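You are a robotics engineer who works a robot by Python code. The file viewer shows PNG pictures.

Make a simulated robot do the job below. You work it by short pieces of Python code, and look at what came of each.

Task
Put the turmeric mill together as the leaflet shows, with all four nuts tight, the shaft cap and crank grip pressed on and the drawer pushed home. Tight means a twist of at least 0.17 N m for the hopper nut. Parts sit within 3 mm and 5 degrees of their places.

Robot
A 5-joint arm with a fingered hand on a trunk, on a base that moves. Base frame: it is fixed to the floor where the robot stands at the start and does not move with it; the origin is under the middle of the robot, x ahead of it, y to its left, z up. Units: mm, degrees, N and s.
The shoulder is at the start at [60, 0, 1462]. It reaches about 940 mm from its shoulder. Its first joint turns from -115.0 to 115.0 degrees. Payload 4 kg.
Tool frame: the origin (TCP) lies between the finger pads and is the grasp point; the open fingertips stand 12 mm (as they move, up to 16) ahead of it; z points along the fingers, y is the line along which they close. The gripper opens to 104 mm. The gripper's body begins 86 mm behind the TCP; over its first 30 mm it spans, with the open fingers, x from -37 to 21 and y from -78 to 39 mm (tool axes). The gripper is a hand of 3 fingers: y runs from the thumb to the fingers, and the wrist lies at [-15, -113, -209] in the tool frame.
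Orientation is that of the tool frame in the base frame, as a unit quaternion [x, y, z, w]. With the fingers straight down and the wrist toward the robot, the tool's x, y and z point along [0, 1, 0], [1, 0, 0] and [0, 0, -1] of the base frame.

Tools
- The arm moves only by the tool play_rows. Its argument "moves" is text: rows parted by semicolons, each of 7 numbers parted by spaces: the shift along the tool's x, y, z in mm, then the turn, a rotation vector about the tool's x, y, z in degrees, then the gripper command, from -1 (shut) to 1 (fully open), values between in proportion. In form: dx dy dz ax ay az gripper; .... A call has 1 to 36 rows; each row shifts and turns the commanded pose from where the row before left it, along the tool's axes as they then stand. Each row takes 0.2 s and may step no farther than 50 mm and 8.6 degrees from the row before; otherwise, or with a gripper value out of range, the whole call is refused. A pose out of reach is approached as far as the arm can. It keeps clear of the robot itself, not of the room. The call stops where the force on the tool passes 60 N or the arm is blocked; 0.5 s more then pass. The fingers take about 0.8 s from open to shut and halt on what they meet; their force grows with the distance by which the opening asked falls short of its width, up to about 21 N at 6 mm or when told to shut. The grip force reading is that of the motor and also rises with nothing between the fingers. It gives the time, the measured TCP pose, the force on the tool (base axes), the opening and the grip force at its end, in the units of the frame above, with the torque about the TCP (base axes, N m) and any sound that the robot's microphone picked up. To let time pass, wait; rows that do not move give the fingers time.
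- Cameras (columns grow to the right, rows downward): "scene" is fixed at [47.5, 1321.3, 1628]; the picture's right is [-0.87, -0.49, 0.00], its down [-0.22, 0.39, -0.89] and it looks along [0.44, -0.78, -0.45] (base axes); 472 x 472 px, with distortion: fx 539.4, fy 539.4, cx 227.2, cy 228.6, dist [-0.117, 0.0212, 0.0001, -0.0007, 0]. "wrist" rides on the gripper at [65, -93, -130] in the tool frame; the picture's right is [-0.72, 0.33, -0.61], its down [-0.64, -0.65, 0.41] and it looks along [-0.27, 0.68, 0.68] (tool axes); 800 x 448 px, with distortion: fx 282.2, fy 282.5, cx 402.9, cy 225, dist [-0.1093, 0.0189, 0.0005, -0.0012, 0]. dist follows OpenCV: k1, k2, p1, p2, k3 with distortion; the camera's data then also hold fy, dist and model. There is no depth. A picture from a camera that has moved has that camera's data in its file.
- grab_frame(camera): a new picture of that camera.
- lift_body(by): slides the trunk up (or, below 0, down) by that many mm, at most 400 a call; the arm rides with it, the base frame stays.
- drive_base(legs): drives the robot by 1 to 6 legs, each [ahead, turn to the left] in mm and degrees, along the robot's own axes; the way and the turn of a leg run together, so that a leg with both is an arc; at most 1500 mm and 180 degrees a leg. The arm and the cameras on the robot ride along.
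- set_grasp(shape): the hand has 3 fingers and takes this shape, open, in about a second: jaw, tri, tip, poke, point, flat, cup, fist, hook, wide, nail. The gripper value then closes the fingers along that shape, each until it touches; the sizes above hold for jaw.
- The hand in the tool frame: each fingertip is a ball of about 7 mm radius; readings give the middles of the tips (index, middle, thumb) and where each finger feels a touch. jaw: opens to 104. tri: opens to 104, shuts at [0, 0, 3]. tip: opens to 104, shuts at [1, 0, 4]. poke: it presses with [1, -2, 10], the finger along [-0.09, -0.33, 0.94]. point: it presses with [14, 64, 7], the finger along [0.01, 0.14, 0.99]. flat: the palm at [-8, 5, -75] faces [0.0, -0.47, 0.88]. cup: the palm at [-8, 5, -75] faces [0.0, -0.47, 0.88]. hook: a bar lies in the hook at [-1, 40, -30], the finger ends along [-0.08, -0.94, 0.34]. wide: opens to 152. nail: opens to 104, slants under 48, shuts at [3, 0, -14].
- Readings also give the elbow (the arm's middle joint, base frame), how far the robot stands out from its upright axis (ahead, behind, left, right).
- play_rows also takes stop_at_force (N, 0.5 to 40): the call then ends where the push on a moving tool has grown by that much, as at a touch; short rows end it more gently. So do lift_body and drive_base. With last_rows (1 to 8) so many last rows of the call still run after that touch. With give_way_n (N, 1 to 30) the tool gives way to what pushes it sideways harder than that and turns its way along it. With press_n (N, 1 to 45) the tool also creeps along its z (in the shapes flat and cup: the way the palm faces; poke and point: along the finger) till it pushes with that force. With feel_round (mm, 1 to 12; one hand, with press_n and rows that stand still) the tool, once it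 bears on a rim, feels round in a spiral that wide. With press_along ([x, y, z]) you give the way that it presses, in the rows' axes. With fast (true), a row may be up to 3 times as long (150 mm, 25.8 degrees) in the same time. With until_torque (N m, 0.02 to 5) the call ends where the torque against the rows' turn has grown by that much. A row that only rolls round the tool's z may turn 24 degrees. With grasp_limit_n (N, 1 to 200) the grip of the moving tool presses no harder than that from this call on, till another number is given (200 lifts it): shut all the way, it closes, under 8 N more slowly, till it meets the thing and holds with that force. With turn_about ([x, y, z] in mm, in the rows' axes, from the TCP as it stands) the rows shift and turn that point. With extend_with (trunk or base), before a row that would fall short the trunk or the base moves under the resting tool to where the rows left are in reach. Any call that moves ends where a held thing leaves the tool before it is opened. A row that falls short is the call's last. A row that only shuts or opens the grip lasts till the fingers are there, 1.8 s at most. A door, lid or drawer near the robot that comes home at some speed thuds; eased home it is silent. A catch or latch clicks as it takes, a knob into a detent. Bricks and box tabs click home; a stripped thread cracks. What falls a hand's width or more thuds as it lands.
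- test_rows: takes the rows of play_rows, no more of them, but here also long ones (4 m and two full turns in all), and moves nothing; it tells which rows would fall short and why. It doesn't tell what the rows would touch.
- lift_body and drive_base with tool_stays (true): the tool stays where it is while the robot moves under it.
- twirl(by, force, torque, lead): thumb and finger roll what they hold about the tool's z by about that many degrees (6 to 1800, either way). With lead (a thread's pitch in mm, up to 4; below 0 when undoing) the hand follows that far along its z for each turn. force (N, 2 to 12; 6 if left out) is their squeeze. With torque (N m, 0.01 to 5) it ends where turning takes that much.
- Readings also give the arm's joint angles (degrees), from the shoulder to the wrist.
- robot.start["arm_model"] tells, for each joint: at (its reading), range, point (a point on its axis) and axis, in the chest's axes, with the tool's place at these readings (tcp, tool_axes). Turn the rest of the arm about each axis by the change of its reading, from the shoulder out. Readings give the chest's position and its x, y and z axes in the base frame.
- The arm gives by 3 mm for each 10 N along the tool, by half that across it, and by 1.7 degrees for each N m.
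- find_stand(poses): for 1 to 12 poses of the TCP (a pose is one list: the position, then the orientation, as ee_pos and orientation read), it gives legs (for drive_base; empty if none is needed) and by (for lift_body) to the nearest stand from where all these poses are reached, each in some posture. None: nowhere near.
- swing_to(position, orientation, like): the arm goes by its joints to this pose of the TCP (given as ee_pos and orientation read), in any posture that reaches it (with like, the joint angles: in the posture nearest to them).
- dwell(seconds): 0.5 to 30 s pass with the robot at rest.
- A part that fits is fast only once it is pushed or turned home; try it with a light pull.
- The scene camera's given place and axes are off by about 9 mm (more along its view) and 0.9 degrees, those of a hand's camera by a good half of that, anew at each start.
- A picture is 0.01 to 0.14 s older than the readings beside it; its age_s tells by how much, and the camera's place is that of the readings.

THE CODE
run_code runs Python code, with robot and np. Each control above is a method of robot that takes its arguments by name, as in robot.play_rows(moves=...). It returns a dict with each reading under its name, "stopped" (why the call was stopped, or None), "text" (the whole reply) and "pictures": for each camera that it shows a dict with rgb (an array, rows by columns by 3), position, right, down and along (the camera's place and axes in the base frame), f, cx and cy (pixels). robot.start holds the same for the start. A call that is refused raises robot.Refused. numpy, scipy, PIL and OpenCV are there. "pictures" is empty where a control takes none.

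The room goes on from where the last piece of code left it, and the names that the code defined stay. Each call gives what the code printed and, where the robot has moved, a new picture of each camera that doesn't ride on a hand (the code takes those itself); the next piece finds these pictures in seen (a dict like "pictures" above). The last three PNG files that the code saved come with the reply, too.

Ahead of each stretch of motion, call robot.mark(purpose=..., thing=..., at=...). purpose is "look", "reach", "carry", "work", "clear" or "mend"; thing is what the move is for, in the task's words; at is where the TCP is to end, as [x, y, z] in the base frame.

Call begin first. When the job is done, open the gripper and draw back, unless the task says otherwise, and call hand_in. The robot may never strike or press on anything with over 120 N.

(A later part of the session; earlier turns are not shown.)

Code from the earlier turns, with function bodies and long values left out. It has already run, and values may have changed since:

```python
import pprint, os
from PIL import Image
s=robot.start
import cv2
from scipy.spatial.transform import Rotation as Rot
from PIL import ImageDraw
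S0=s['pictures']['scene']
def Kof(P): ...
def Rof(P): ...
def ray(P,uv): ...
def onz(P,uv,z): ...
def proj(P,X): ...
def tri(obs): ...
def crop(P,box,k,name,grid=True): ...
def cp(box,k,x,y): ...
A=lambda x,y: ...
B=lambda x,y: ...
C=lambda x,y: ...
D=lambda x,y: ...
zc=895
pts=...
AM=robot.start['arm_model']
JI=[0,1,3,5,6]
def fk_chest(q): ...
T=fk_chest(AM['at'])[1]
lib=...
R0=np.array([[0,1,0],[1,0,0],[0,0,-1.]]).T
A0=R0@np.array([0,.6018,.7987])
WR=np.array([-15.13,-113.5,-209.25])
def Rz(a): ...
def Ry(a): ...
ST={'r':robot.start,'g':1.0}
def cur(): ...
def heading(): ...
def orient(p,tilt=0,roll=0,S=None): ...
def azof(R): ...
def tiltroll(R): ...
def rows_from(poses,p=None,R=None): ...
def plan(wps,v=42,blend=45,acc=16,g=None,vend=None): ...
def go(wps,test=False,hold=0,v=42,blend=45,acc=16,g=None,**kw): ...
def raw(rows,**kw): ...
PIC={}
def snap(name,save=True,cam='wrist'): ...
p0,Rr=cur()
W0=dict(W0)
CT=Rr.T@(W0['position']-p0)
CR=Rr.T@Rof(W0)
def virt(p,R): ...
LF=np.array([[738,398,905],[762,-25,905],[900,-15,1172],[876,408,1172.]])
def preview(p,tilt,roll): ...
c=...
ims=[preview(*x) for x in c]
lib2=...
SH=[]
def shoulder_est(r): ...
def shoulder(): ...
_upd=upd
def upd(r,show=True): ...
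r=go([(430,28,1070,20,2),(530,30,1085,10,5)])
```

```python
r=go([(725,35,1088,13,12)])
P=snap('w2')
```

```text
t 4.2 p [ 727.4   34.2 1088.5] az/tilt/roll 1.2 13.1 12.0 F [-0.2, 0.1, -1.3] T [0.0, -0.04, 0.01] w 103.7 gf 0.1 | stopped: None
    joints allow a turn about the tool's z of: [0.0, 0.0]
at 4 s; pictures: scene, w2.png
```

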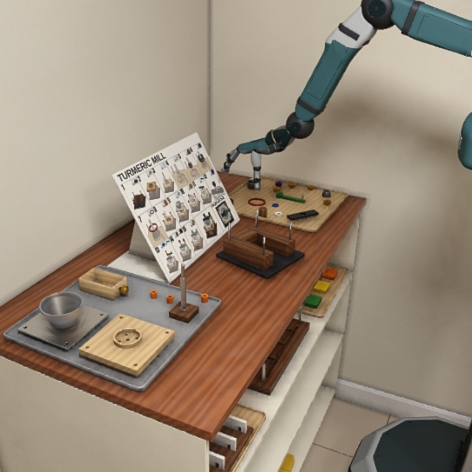

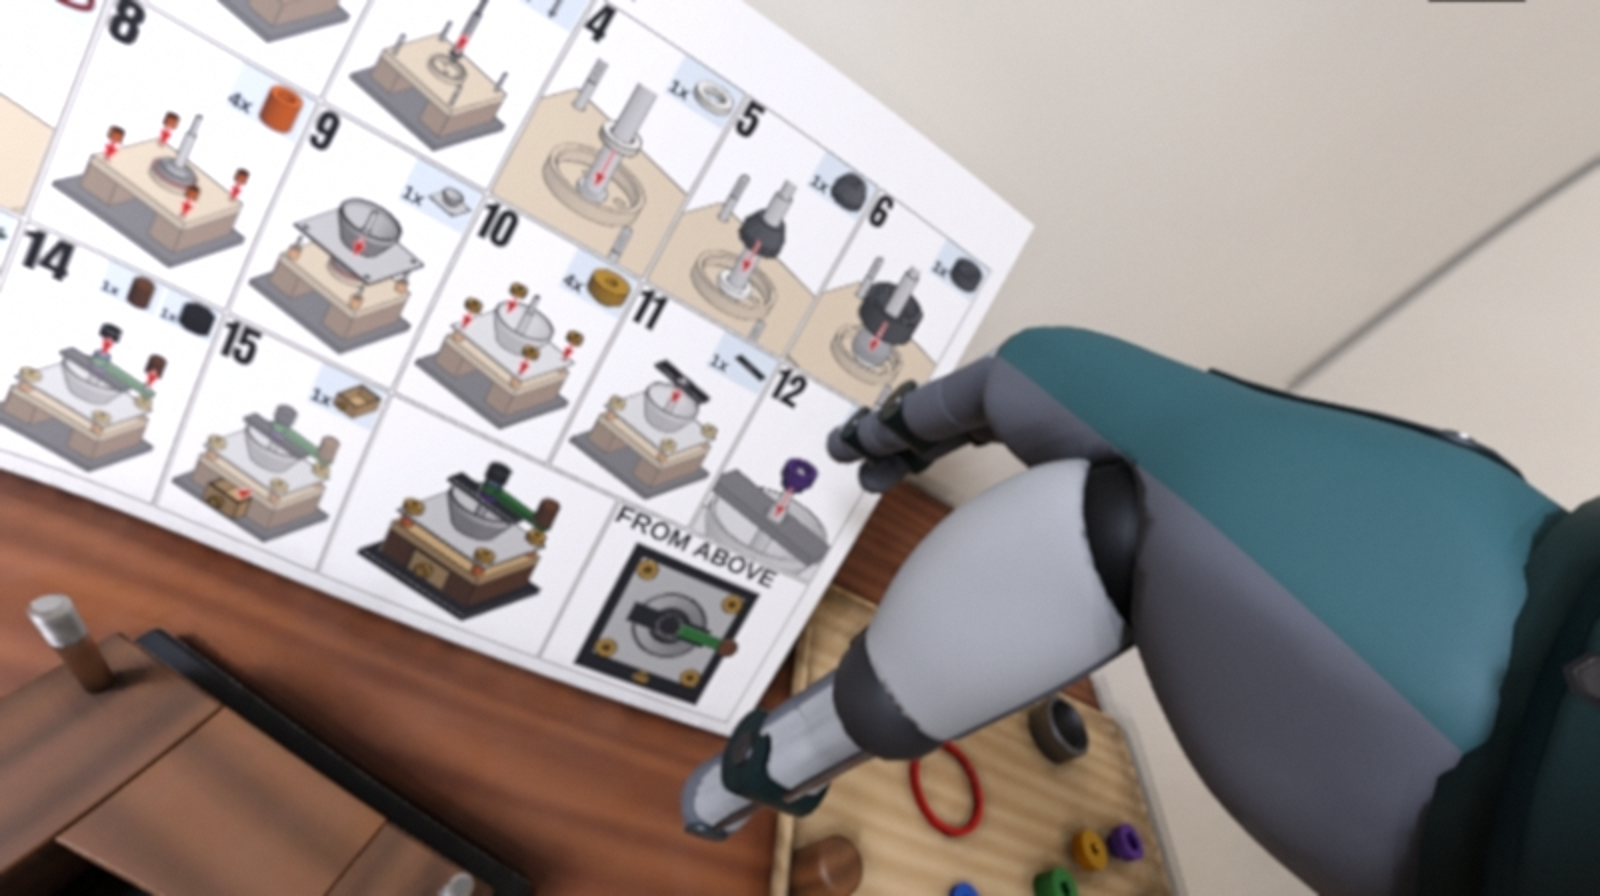

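```python
W1,W2=PIC['w1'],PIC['w2']
H=lambda x,y:(x/2-.5,y/2-.5)
BR,e=tri([(W0,C(815,860)),(W1,H(792,481)),(W2,H(742,738))]);print(BR,e)
TR,e=tri([(W0,C(1105,450)),(W1,H(1029,171)),(W2,H(1035,225))]);print(TR,e)
BL,e=tri([(W0,C(95,292)),(W1,H(278,128))]);print(BL,e)
def rect(P,O,U,V,nu,nv,interp=cv2.INTER_CUBIC):
    a,b=np.meshgrid((np.arange(nu)+.5)/nu,(np.arange(nv)+.5)/nv)
    X=O+a[...,None]*U+b[...,None]*V
    c=(X-P['position'])@Rof(P); x=c[...,0]/c[...,2]; y=c[...,1]/c[...,2]; r2=x*x+y*y
    k1,k2,p1,p2,k3=P['dist']; f=1+k1*r2+k2*r2*r2+k3*r2**3
    u=P['f']*(x*f+2*p1*x*y+p2*(r2+2*x*x))+P['cx']; v=P['fy']*(y*f+p1*(r2+2*y*y)+2*p2*x*y)+P['cy']
    u[c[...,2]<=0]=-10
    return cv2.remap(P['rgb'],u.astype(np.float32),v.astype(np.float32),interp)
U=BR-BL;V=BR-TR;O=TR-U; print(np.linalg.norm(U),np.linalg.norm(V))
def sharp(im,sg,a=1.0): return cv2.addWeighted(im,1+a,cv2.GaussianBlur(im,(0,0),sg),-a,0)
im=sharp(rect(W2,O,U,V,2600,1860,cv2.INTER_LANCZOS4),5)
Image.fromarray(im[150:1300,1250:]).save('a.png');Image.fromarray(im[150:1300,:1400]).save('b.png');Image.fromarray(im[1200:,:]).resize((1950,495)).save('c.png')
```

```text
[748.4 -30.3 926.1] [0.6, 1.5, 1.5]
[ 907.7  -22.1 1187.3] [0.5, 0.2, 0.3]
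[725.8 391.5 923.5] [1.9, 1.9]
422.4263386397037 306.015314998063
at 4 s; pictures: a.png, b.png, c.png
```

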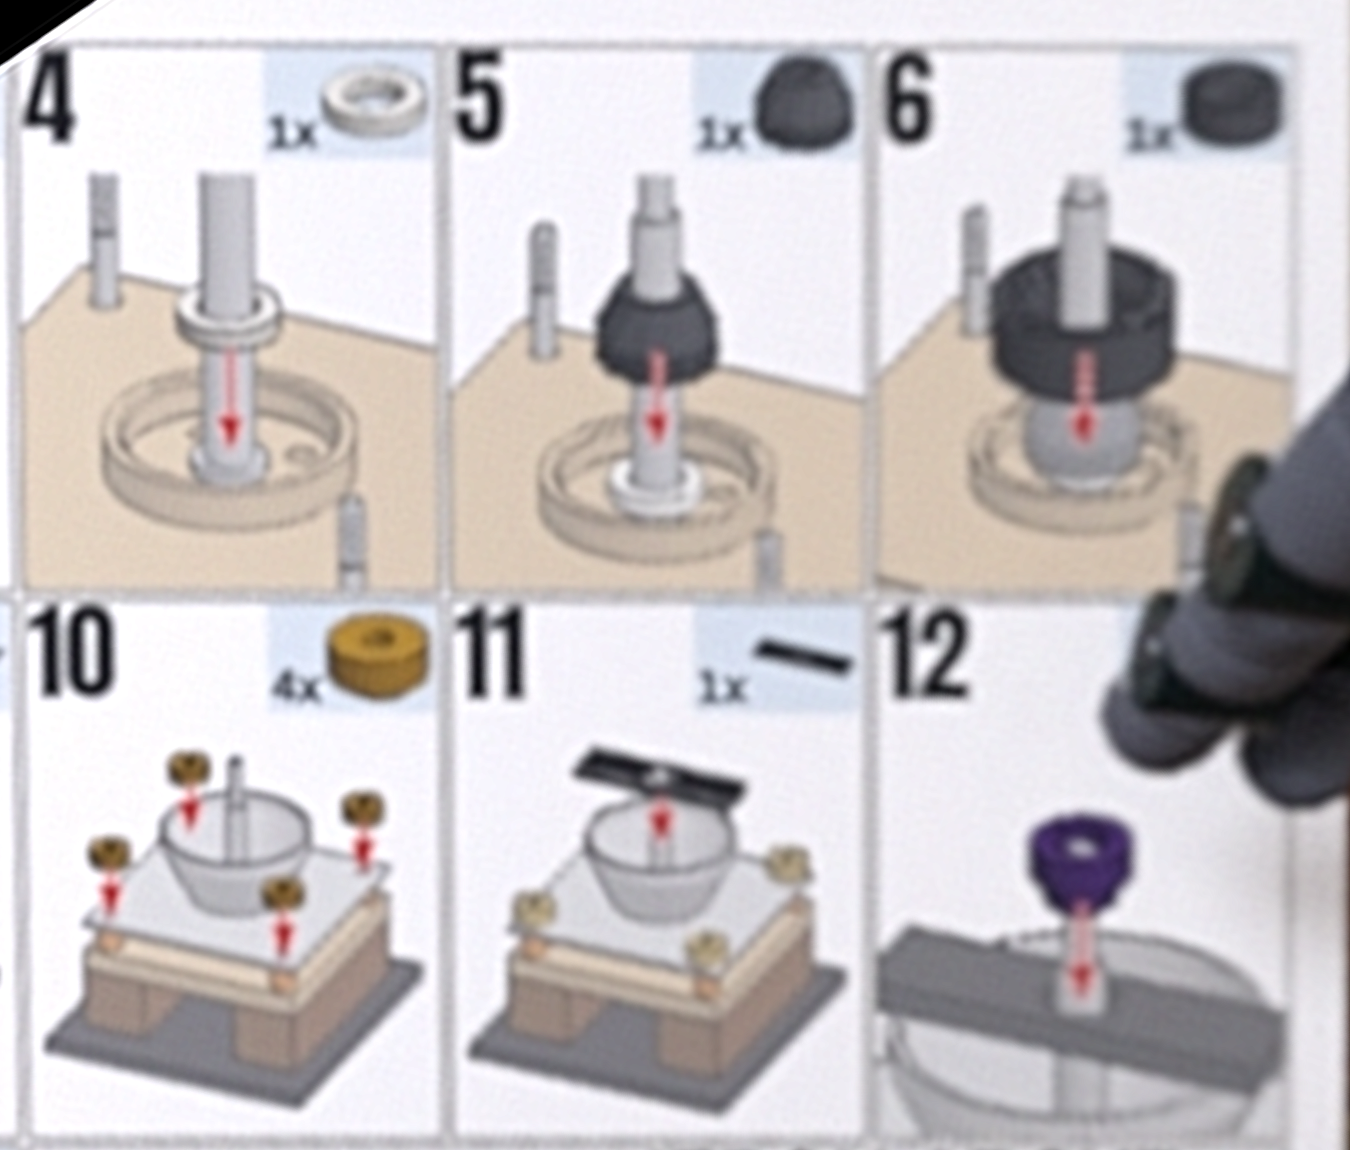

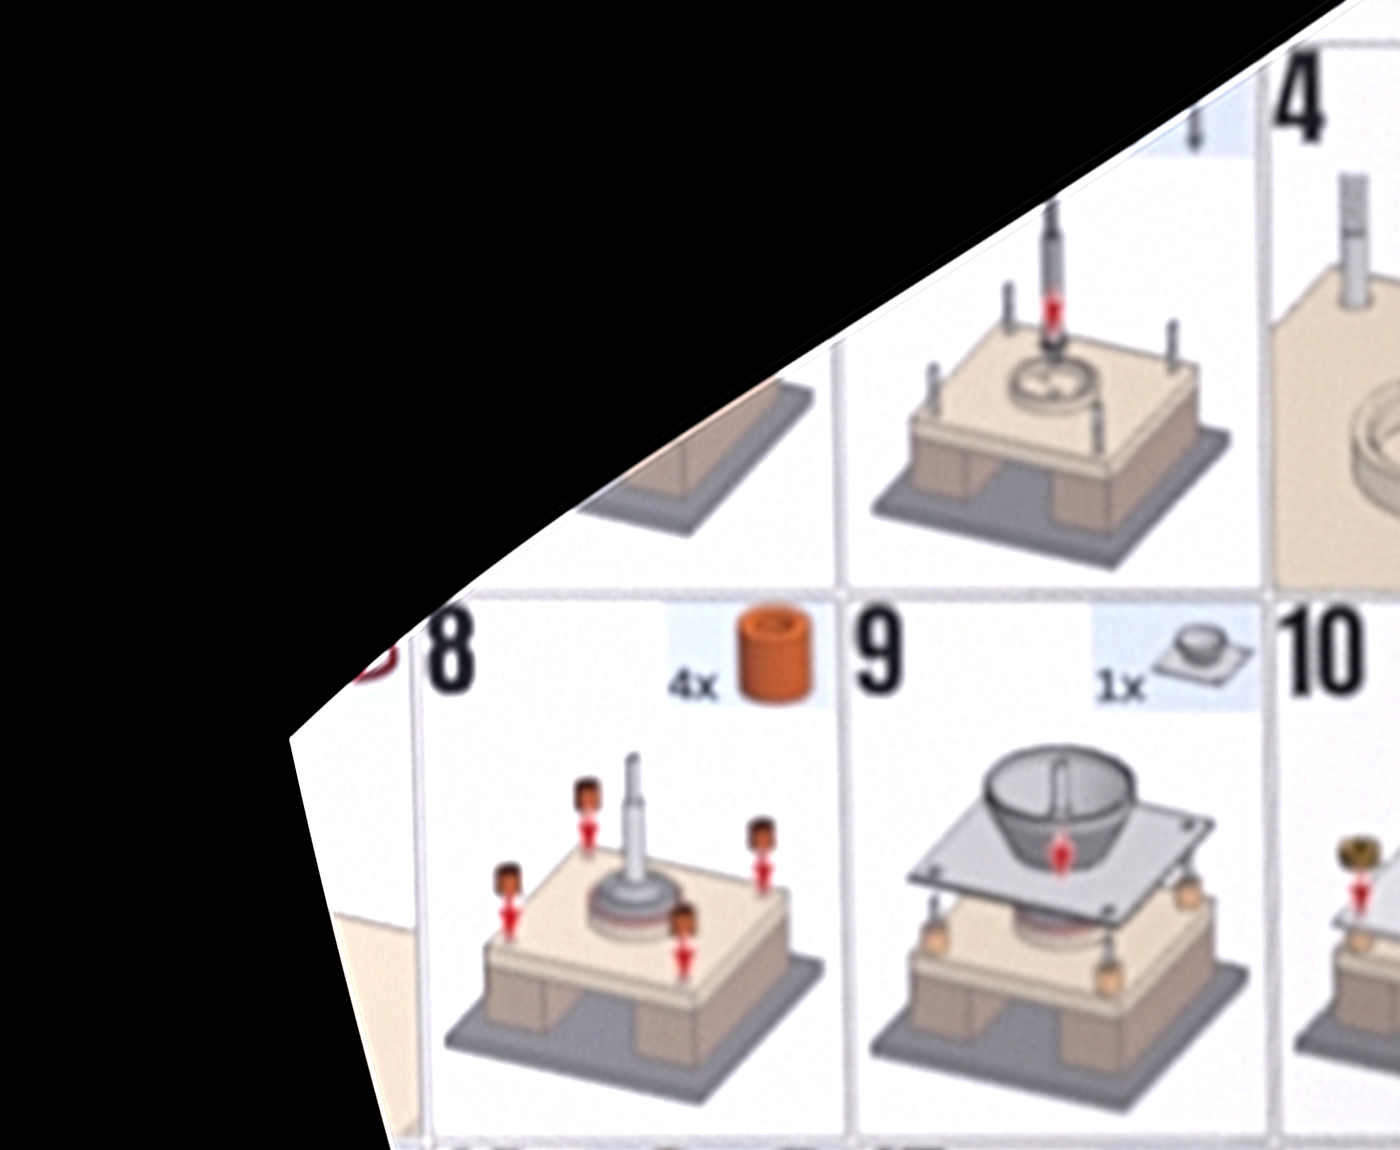

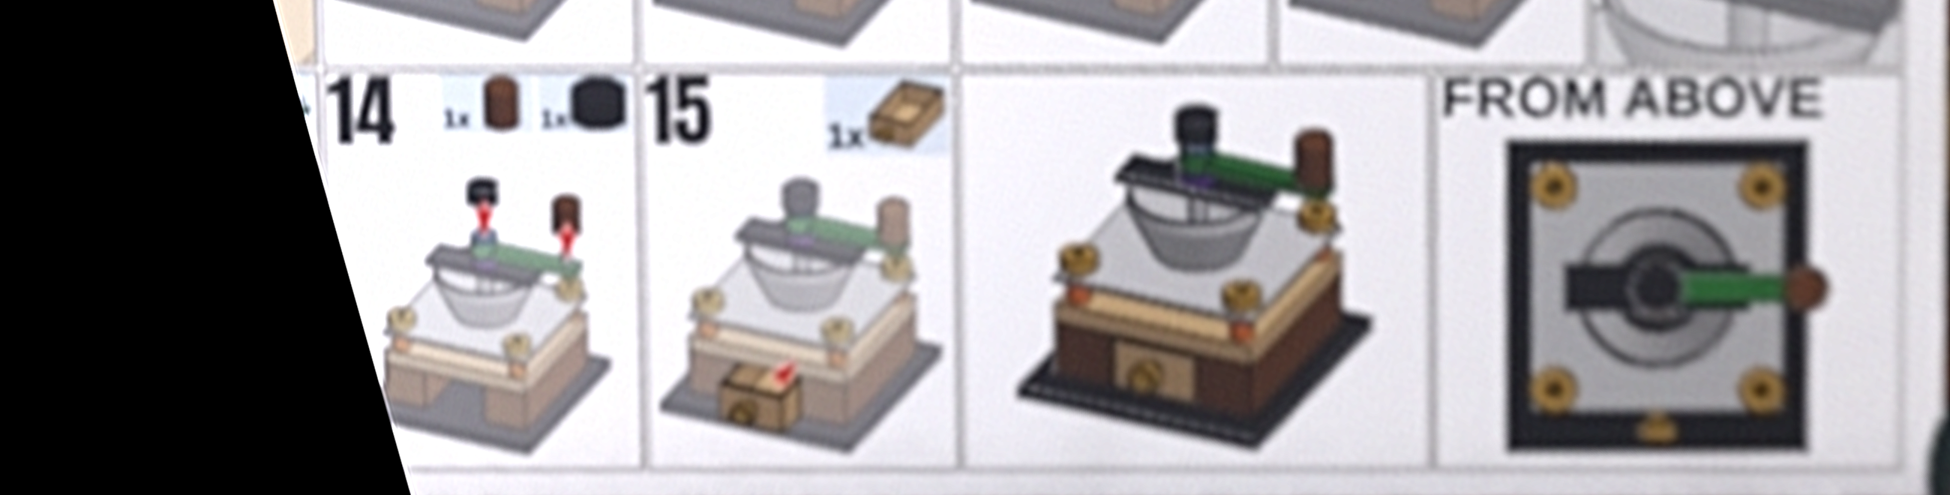

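```python
lib3=r'''
from scipy.optimize import least_squares
CAL={'w':np.zeros(6),'s':np.zeros(6)}
def fix(P,cal=None):
    """picture with corrected camera pose (from the given one)"""
    cal=CAL if cal is None else cal
    Q=dict(P)
    if 'pos0' not in Q: Q['pos0']=np.array(P['position'],float); Q['M0']=Rof(P)
    c=cal['w' if P.get('cam')=='wrist' else 's']
    M=Q['M0']@Rot.from_rotvec(np.radians(c[3:])).as_matrix(); Q['position']=Q['pos0']+Q['M0']@c[:3]
    Q['right'],Q['down'],Q['along']=M.T; return Q
def pj(P,X):
    c=(np.asarray(X,float)-P['position'])@np.array([P['right'],P['down'],P['along']]).T; x=c[...,0]/c[...,2]; y=c[...,1]/c[...,2]; r2=x*x+y*y
    k1,k2,p1,p2,k3=P['dist']; f=1+k1*r2+k2*r2*r2+k3*r2**3
    return np.stack([P['f']*(x*f+2*p1*x*y+p2*(r2+2*x*x))+P['cx'],P['fy']*(y*f+p1*(r2+2*y*y)+2*p2*x*y)+P['cy']],-1)
def gray(im): return cv2.cvtColor(im,cv2.COLOR_RGB2GRAY).astype(np.float32)
'''
exec(lib3); open('lib3.py','w').write(lib3)
S0=dict(S0);S0['cam']='scene';PIC['s0']=S0
for k in ['w0','w1','w2']:
    P=PIC[k]; print(k,P['R'].T@(P['position']-P['p']),np.degrees(Rot.from_matrix(CR.T@P['R'].T@Rof(P)).as_rotvec())*10)
# rectified leaflet in all views
ims=[rect(PIC[k],O-U*.05-V*.05,U*1.1,V*1.1,930,673) for k in ['w0','w1','w2','s0']]
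Image.fromarray(np.vstack([np.hstack(ims[:2]),np.hstack(ims[2:])])).save('a.png')
for z in (200,300,400): print(z,[onz(S0,D(*u),z)[:2] for u in [(1085,1335),(1135,1285),(1205,1253),(1315,1250),(1410,1285),(1055,1410),(1100,1410)]])
for uv in [H(0,785),H(200,825),H(330,890)]: print(onz(W1,uv,920))
for uv in [(0,68),(200,218),(568,432)]: print(onz(W0,uv,920))
```

```text
w0 [  65.3  -94.6 -129.8] [-0.  0.  0.]
w1 [  64.8  -92.9 -129.3] [-0.2  0.1  1.5]
w2 [  64.5  -94.6 -128.6] [0.6 1.7 0.8]
200 [array([266.1,  27.4]), array([237.2, -70.3]), array([ 177.3, -157.3]), array([  60.7, -222.5]), array([ -50.8, -217.4]), array([263. , 140.3]), array([220.5, 118. ])]
300 [array([250.8, 118. ]), array([224. ,  27.1]), array([168.2, -53.8]), array([  59.8, -114.4]), array([ -43.9, -109.6]), array([247.9, 223. ]), array([208.4, 202.3])]
400 [array([235.4, 208.6]), array([210.7, 124.6]), array([159.1,  49.8]), array([58.9, -6.3]), array([-37.1,  -1.9]), array([232.8, 305.7]), array([196.3, 286.6])]
[423.3 179.7 920. ]
[429.6 131.2 920. ]
[427.8  84.7 920. ]
[412.1 344.1 920. ]
[408.2 161.6 920. ]
[ 459.7 -429.4  920. ]
at 4 s; pictures: a.png
```

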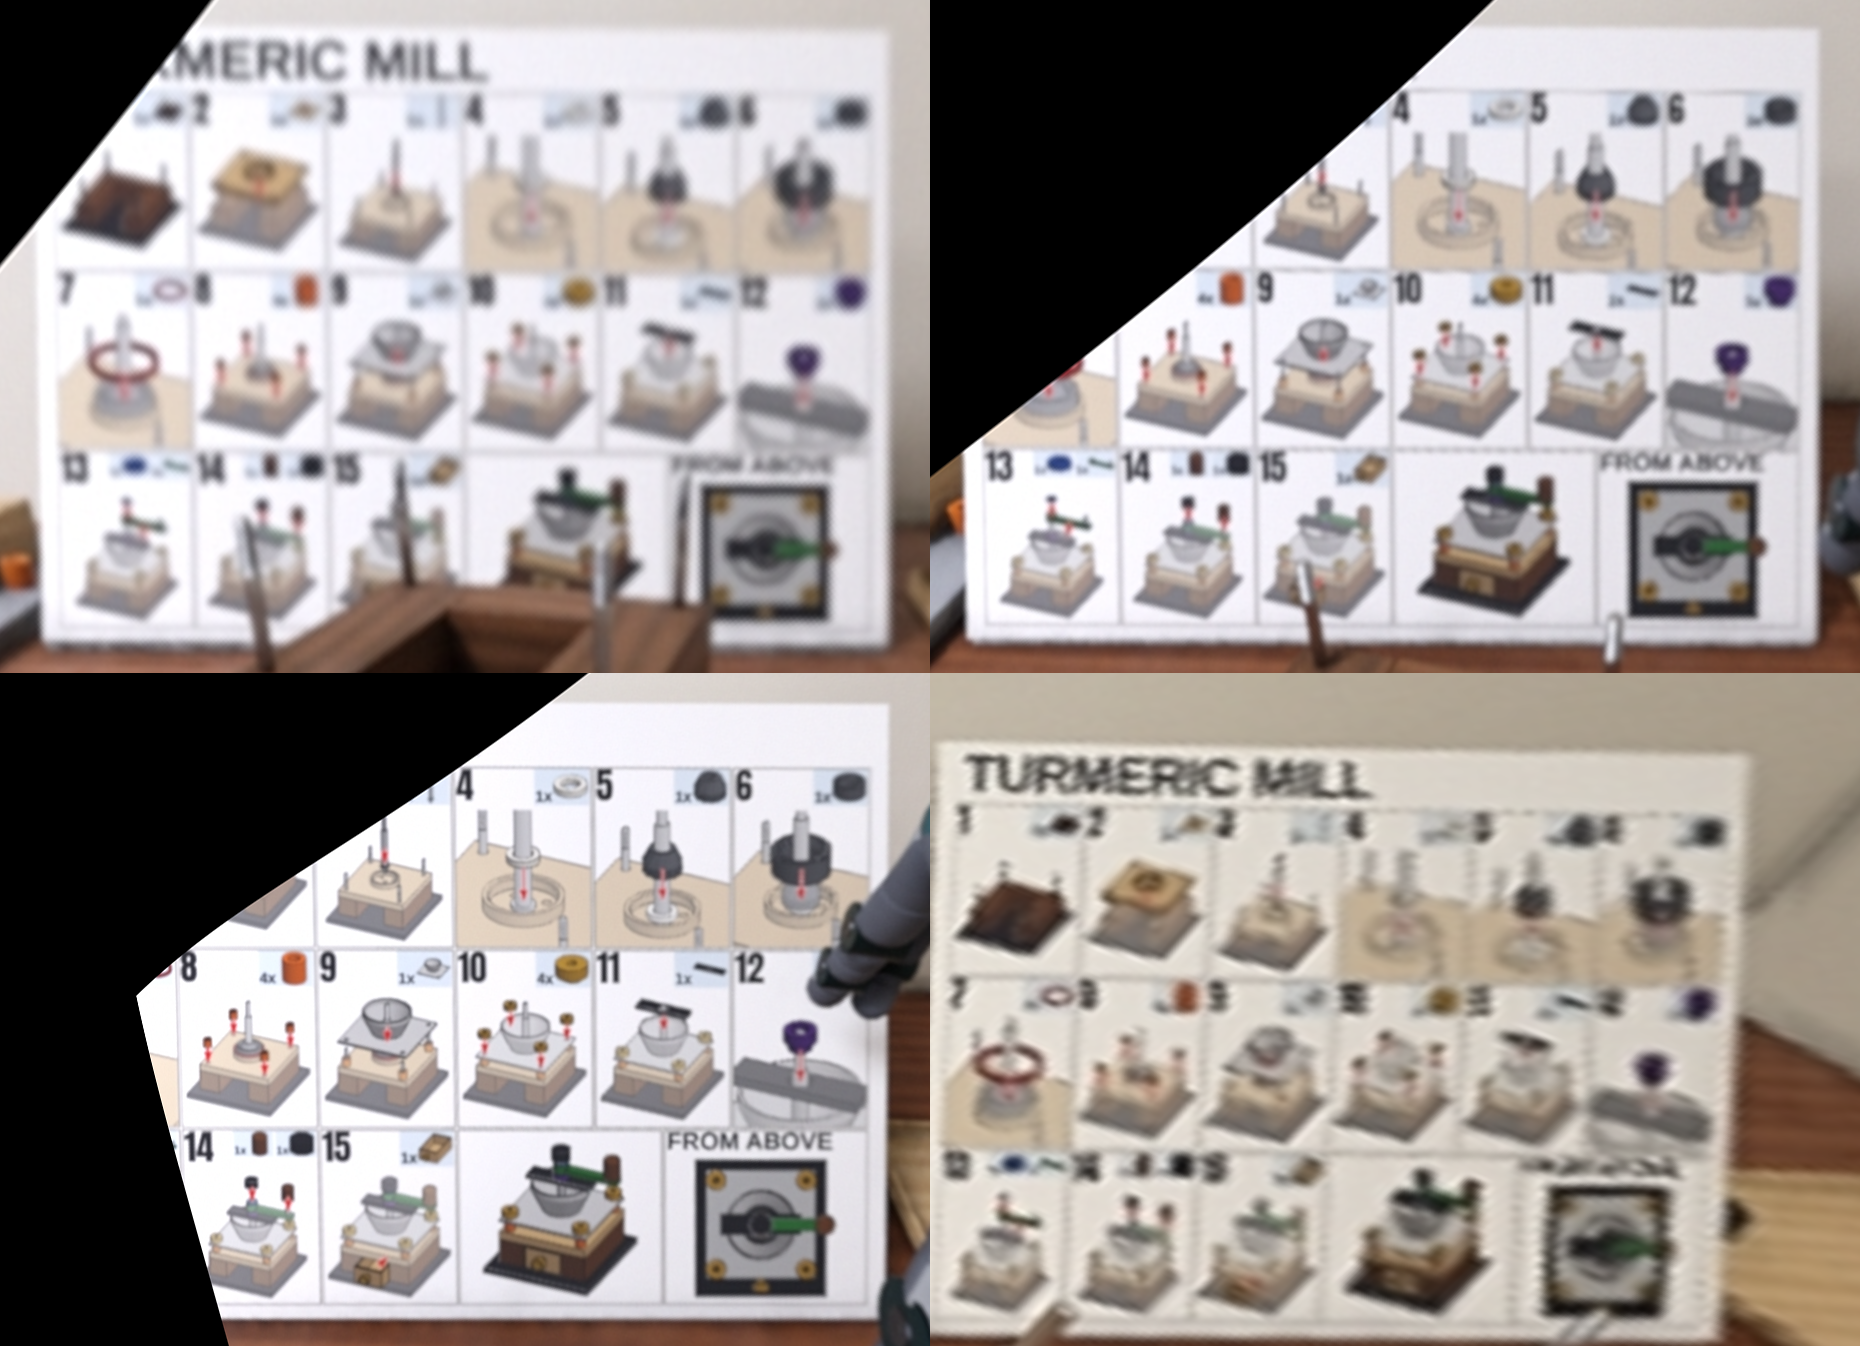

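```python
lib4=r'''
LOG=[]
def integ(p,R,rows):
    for row in rows:
        x=np.array([float(v) for v in row.split()]) if isinstance(row,str) else np.array(row,float)
        p=p+R@x[:3]; R=R@Rot.from_rotvec(np.radians(x[3:6])).as_matrix()
    return p,R
'''
exec(lib4); open('lib4.py','w').write(lib4)
robot.mark(purpose='reach',thing='wooden deck plate',at=[665,650,960])
r=go([(690,270,1105,10,10)])
P=snap('w3')
im=sharp(rect(P,O,U,V,2600,1860,cv2.INTER_LANCZOS4),5)
Image.fromarray(im[150:,:1300]).save('a.png')
```

```text
t 6.4 p [ 692.8  269.1 1104.3] az/tilt/roll 21.5 9.7 10.1 F [-1.2, 0.5, 0.3] T [0.03, 0.0, 0.01] w 103.7 gf 0.1 | stopped: None
    joints allow a turn about the tool's z of: [0.0, 0.0]
at 6 s; pictures: scene, w3.png, a.png
```

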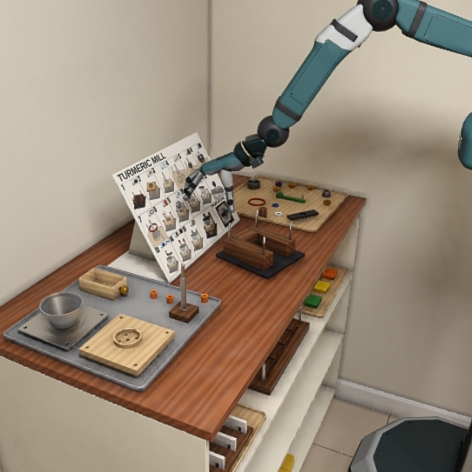

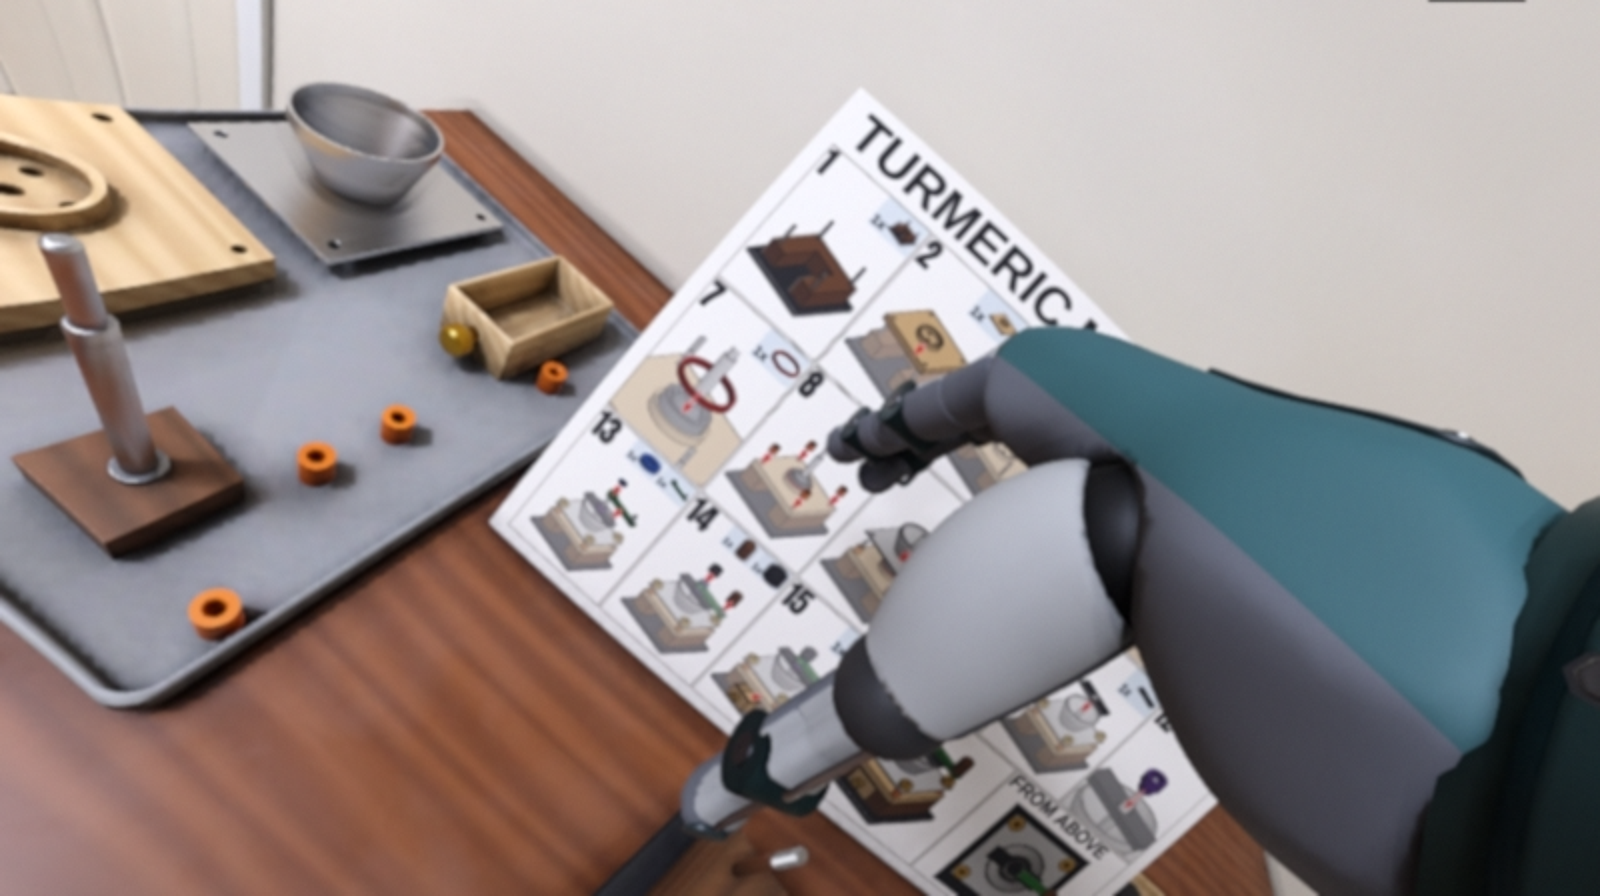

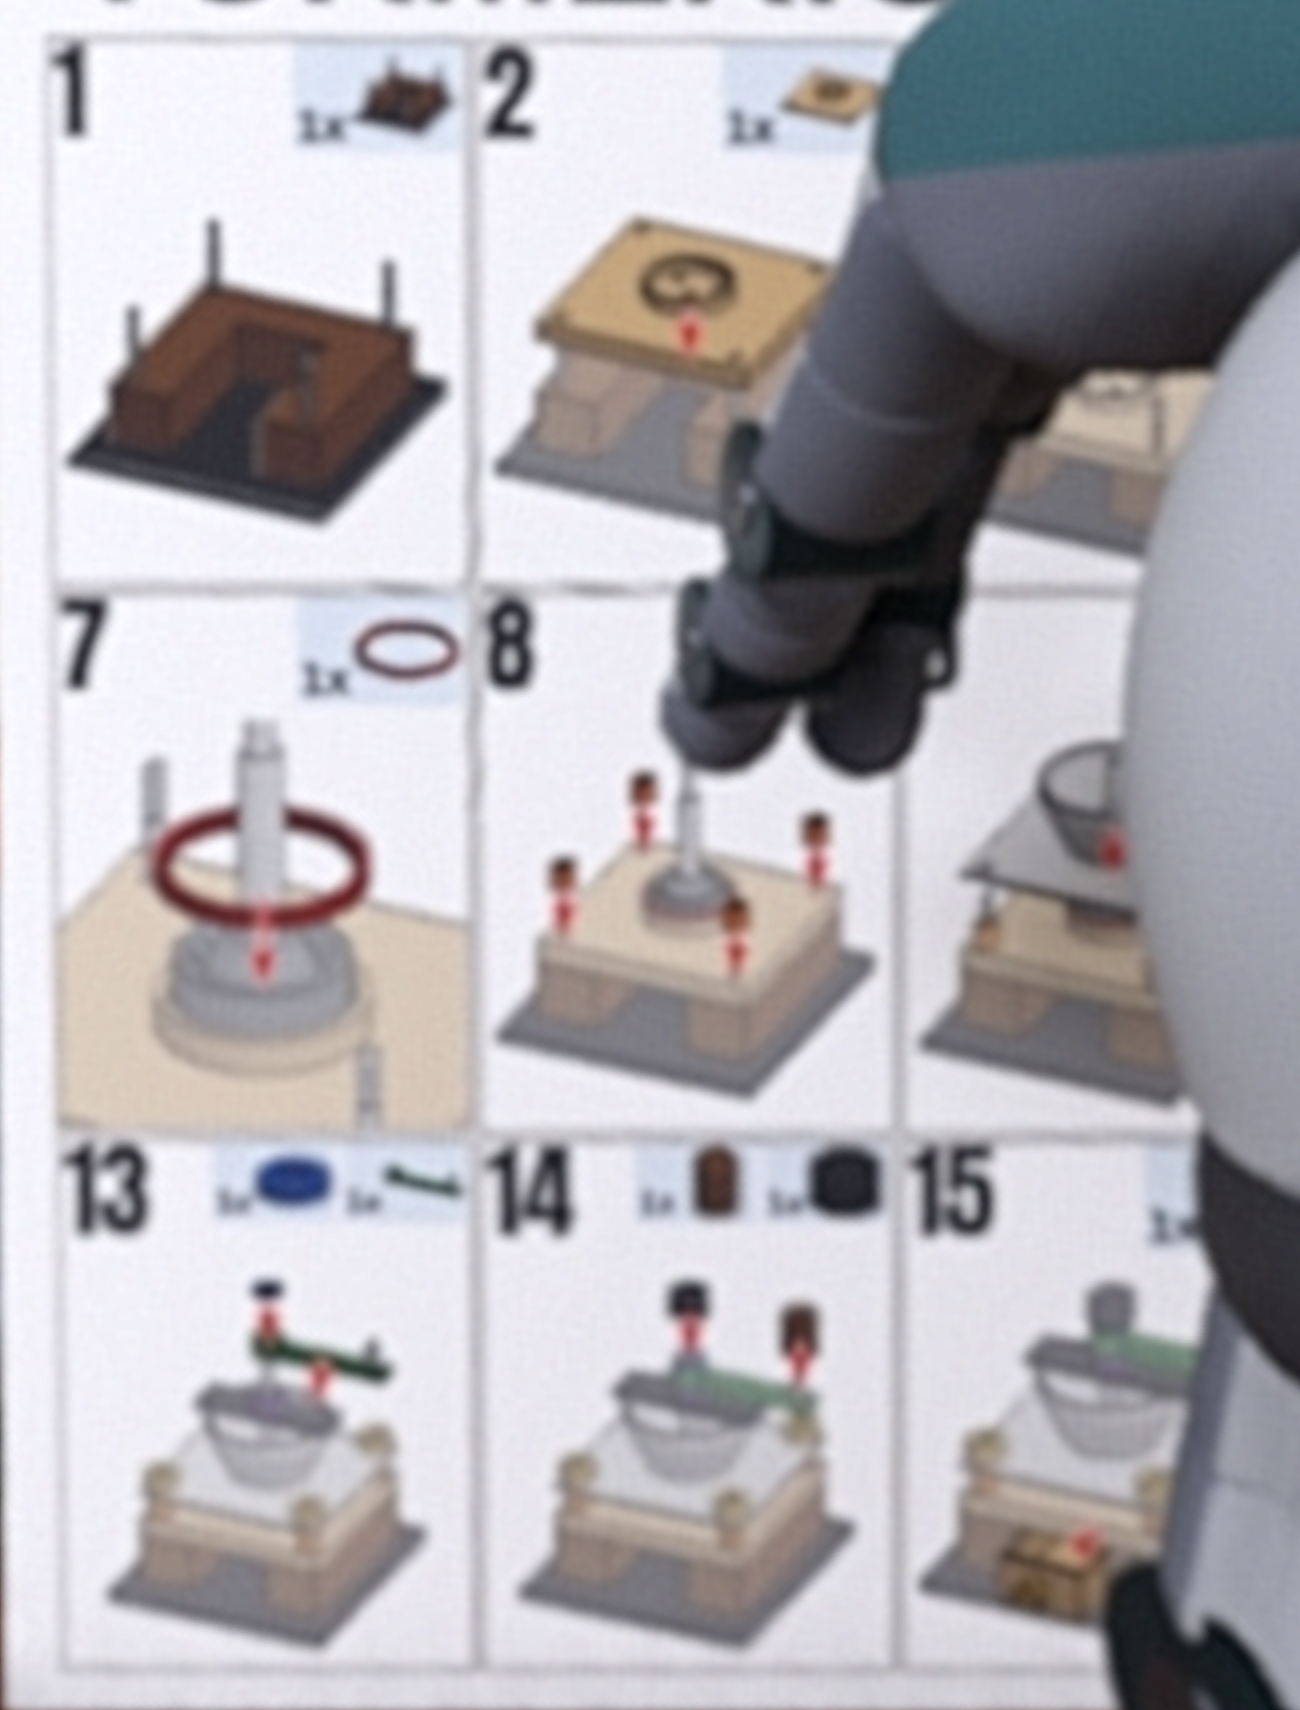

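```python
W3=PIC['w3']
def handmask(P):
    m=np.zeros((448,800),np.uint8)
    cv2.fillPoly(m,[np.array([(405,200),(445,180),(500,155),(800,155),(800,448),(335,448),(330,385),(400,315),(430,260),(405,240)],np.int32)],1)
    return m
def plane_obs(Ps,O,U,V,ppm=2.0,step=22,half=15,srch=14,ref=None,thr=.85,blur=None):
    lu,lv=np.linalg.norm(U),np.linalg.norm(V); nu,nv=int(lu*ppm),int(lv*ppm)
    G={};M={};res={}
    for k,P in Ps.items():
        G[k]=gray(rect(P,O,U,V,nu,nv))
        Q=dict(P); m=np.full(P['rgb'].shape,255,np.uint8)
        if P['cam']=='wrist': m[handmask(P)>0]=0
        m[:3]=0;m[-3:]=0;m[:,:3]=0;m[:,-3:]=0
        Q['rgb']=m; M[k]=rect(Q,O,U,V,nu,nv,cv2.INTER_NEAREST)[...,0]>0
    h=int(half*ppm); sr=int(srch*ppm); pts=[]
    for cy in range(h+2,nv-h-2,int(step*ppm)):
        for cx in range(h+2,nu-h-2,int(step*ppm)):
            X=O+U*(cx+.5)/nu+V*(cy+.5)/nv
            vis=[k for k in Ps if M[k][cy-h:cy+h+1,cx-h:cx+h+1].all()]
            if len(vis)<2: continue
            sc={}
            for k in vis:
                J=np.array([pj(Ps[k],X+U/lu)-pj(Ps[k],X),pj(Ps[k],X+V/lv)-pj(Ps[k],X)]); sc[k]=np.sqrt(abs(np.linalg.det(J)))
            rf=max([k for k in vis if Ps[k]['cam']=='wrist'],key=lambda k:sc[k]); ob={rf:pj(Ps[rf],X)}
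            for k in vis:
                if k==rf: continue
                sg=ppm*np.sqrt(max((.9/sc[k])**2-(.9/sc[rf])**2,.05))
                Gr=cv2.GaussianBlur(G[rf][max(cy-h-15,0):cy+h+16,max(cx-h-15,0):cx+h+16],(0,0),sg); oy=min(15,cy-h);ox=min(15,cx-h)
                T=Gr[oy:oy+2*h+1,ox:ox+2*h+1]
                gx,gy=np.gradient(T); ev=np.linalg.eigvalsh(np.array([[np.mean(gx*gx),np.mean(gx*gy)],[np.mean(gx*gy),np.mean(gy*gy)]]))
                if ev[0]<1.0: continue
                y0,x0=max(cy-h-sr,0),max(cx-h-sr,0); Wd=G[k][y0:cy+h+sr+1,x0:cx+h+sr+1]
                c=cv2.matchTemplate(Wd,T,cv2.TM_CCOEFF_NORMED); _,mx,_,(i,j)=cv2.minMaxLoc(c)
                if mx<thr or i==0 or j==0 or i==c.shape[1]-1 or j==c.shape[0]-1: continue
                di=.5*(c[j,i-1]-c[j,i+1])/(c[j,i-1]-2*c[j,i]+c[j,i+1]); dj=.5*(c[j-1,i]-c[j+1,i])/(c[j-1,i]-2*c[j,i]+c[j+1,i])
                ob[k]=pj(Ps[k],O+U*(x0+i+di+h+.5)/nu+V*(y0+j+dj+h+.5)/nv)
            if len(ob)>=2: pts.append((X,ob))
    return pts
Ps={k:fix(PIC[k]) for k in ['w0','w1','w2','w3']}
LP=plane_obs(Ps,O,U,V,srch=8); print(len(LP),{k:sum(k in o for _,o in LP) for k in Ps})
def posed(P,c,d,mode):
    Q=dict(P)
    if P['cam']=='wrist':
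        if mode=='cam': pos,M=P.get('pos0',P['position']),P.get('M0',None); M=Rof(P) if M is None else M
        else: pos,M=P['p']+P['R']@np.array([65,-93,-130.]),P['R']@CR
    else: pos,M=P.get('pos0',P['position']),P.get('M0',Rof(P))
    pos=pos+M@c[:3]+d[:3]; M=Rot.from_rotvec(np.radians(d[3:])).as_matrix()@M@Rot.from_rotvec(np.radians(c[3:])).as_matrix()
    Q['position']=pos; Q['right'],Q['down'],Q['along']=M.T; return Q
def ba(pts,keys,mode='cam',sp=.6,sr=.08,spx=.25,verbose=True):
    by={k:(np.array([i for i,(X,o) in enumerate(pts) if k in o]),np.array([o[k] for X,o in pts if k in o])) for k in keys}
    def cams(x): return {k:posed(PIC[k],x[:6] if PIC[k]['cam']=='wrist' else x[6:12],x[12+6*i:18+6*i]*(PIC[k]['cam']=='wrist'),mode) for i,k in enumerate(keys)}
    def solveX(Cs):
        A_=np.zeros((len(pts),3,3));b_=np.zeros((len(pts),3))
        for k,(ix,uv) in by.items():
            if not len(ix): continue
            P=Cs[k]; d=UN[k]@np.array([P['right'],P['down'],P['along']]); d/=np.linalg.norm(d,axis=1)[:,None]
            w=(P['f']/np.linalg.norm(X0[ix]-P['position'],axis=1))**2
            Mx=(np.eye(3)-d[:,:,None]*d[:,None,:])*w[:,None,None]; A_[ix]+=Mx; b_[ix]+=Mx@P['position']
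        return np.linalg.solve(A_+1e-7*np.eye(3),(b_+1e-7*X0)[...,None])[...,0]
    X0=np.array([X for X,o in pts])
    UN={k:np.c_[cv2.undistortPointsIter(uv[:,None].astype(float),Kof(PIC[k]),np.array(PIC[k]['dist']),None,None,(3,100,1e-9))[:,0],np.ones(len(uv))] for k,(ix,uv) in by.items() if len(ix)}
    def f(x,full=False):
        Cs=cams(x); X=solveX(Cs); e={k:(pj(Cs[k],X[ix])-uv) for k,(ix,uv) in by.items() if len(ix)}
        if full: return Cs,X,e
        r=np.concatenate([v.ravel()/spx for v in e.values()]); r=np.sign(r)*np.sqrt(4*np.log1p(r*r/4))
        return np.concatenate([r,x[:3]/3,x[3:6]/.35,x[6:9]/7,x[9:12]/.6,x[12:]/np.tile([sp]*3+[sr]*3,len(keys))])
    sol=least_squares(f,np.zeros(12+6*len(keys)),x_scale=np.array(([1]*3+[.2]*3)*(2+len(keys))),diff_step=None)
    Cs,X,e=f(sol.x,True); cov=np.linalg.inv(sol.jac.T@sol.jac)
    if verbose:
        print(mode,'cost %.1f'%sol.cost,'w',np.round(sol.x[:6],2).tolist(),'sd',np.round(np.sqrt(np.diag(cov))[:6],2).tolist(),'s',np.round(sol.x[6:12],2).tolist())
        for i,k in enumerate(keys):
            if k in e: print('  ',k,len(e[k]),'med px %.2f'%np.median(np.linalg.norm(e[k],axis=1)),np.round(sol.x[12+6*i:18+6*i],2).tolist())
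    return sol.x,Cs,X
for m in ('cam','ee'): x,Cs,X=ba(LP,['w0','w1','w2','w3'],m)
```

```text
177 {'w0': 157, 'w1': 152, 'w2': 138, 'w3': 39}
cam cost 18.7 w [-0.21, -3.25, 4.6, 0.18, -0.11, -0.05] sd [2.17, 2.17, 1.92, 0.14, 0.15, 0.14] s [0.0, -0.0, 0.0, 0.0, -0.0, -0.0]
   w0 157 med px 0.05 [0.16, 0.14, 0.27, 0.04, -0.03, 0.01]
   w1 152 med px 0.04 [-0.21, 0.19, -0.35, -0.07, 0.01, -0.0]
   w2 138 med px 0.03 [0.15, -0.59, 0.16, 0.04, 0.01, -0.0]
   w3 39 med px 0.02 [-0.1, 0.26, -0.08, -0.0, 0.01, 0.03]
ee cost 19.4 w [-0.27, -4.65, 3.32, 0.31, -0.04, 0.03] sd [2.17, 2.17, 1.93, 0.14, 0.15, 0.14] s [-0.0, -0.0, -0.0, 0.0, -0.0, 0.0]
   w0 157 med px 0.04 [0.02, 0.19, 0.04, -0.01, 0.02, 0.04]
   w1 152 med px 0.04 [0.5, -0.07, -0.15, -0.01, 0.01, -0.04]
   w2 138 med px 0.03 [-0.14, -0.57, -0.02, -0.03, -0.03, -0.02]
   w3 39 med px 0.01 [-0.37, 0.46, 0.14, 0.05, 0.01, 0.02]
at 6 s; pictures: none, as the robot has not moved
```

```python
def toolcam(c):
    P=dict(W0);P['p']=np.zeros(3);P['R']=np.eye(3); return posed(P,np.array(c,float),np.zeros(6),'ee')
def sphere_outline(P,X,r,n=60):
    d=np.array(X,float)-P['position'];L=np.linalg.norm(d);d/=L;a=np.cross(d,[0.3,0.1,1]);a/=np.linalg.norm(a);b=np.cross(d,a)
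    t=np.linspace(0,2*np.pi,n)[:,None]; return pj(P,np.array(X)-d*r*r/L+r*np.sqrt(1-(r/L)**2)*(a*np.cos(t)+b*np.sin(t)))
def overlay(P,box,k,name,curves=(),pts=(),gam=1.0):
    rgb=P['rgb'] if isinstance(P,dict) else P
    if gam!=1: rgb=(255*(rgb/255.)**gam).astype(np.uint8)
    box=tuple(int(b) for b in box); im=crop(rgb,box,k,name); d=ImageDraw.Draw(im); cols=[(0,255,0),(255,0,255),(0,255,255),(255,255,0),(255,60,60)]
    for c in curves:
        col=cols[0]
        if isinstance(c,tuple): c,ci=c; col=cols[ci]
        q=(np.array(c)-box[:2]+.5)*k; d.line([tuple(x) for x in q],fill=col)
    for c in pts:
        q=(np.array(c)-box[:2]+.5)*k; d.line([q[0]-5,q[1],q[0]+5,q[1]],fill=cols[1]); d.line([q[0],q[1]-5,q[0],q[1]+5],fill=cols[1])
    im.save(name); return im
tips=np.array(s['fingertips'])
cs=[(sphere_outline(toolcam(c),t,7),i) for i,c in enumerate([np.zeros(6),x[:6]]) for t in tips]
overlay(W3,(400,190,480,260),12,'a.png',cs,gam=.7); overlay(W1,(325,350,425,430),10,'b.png',cs,gam=.7)
```

```text
at 6 s; pictures: a.png, b.png
```

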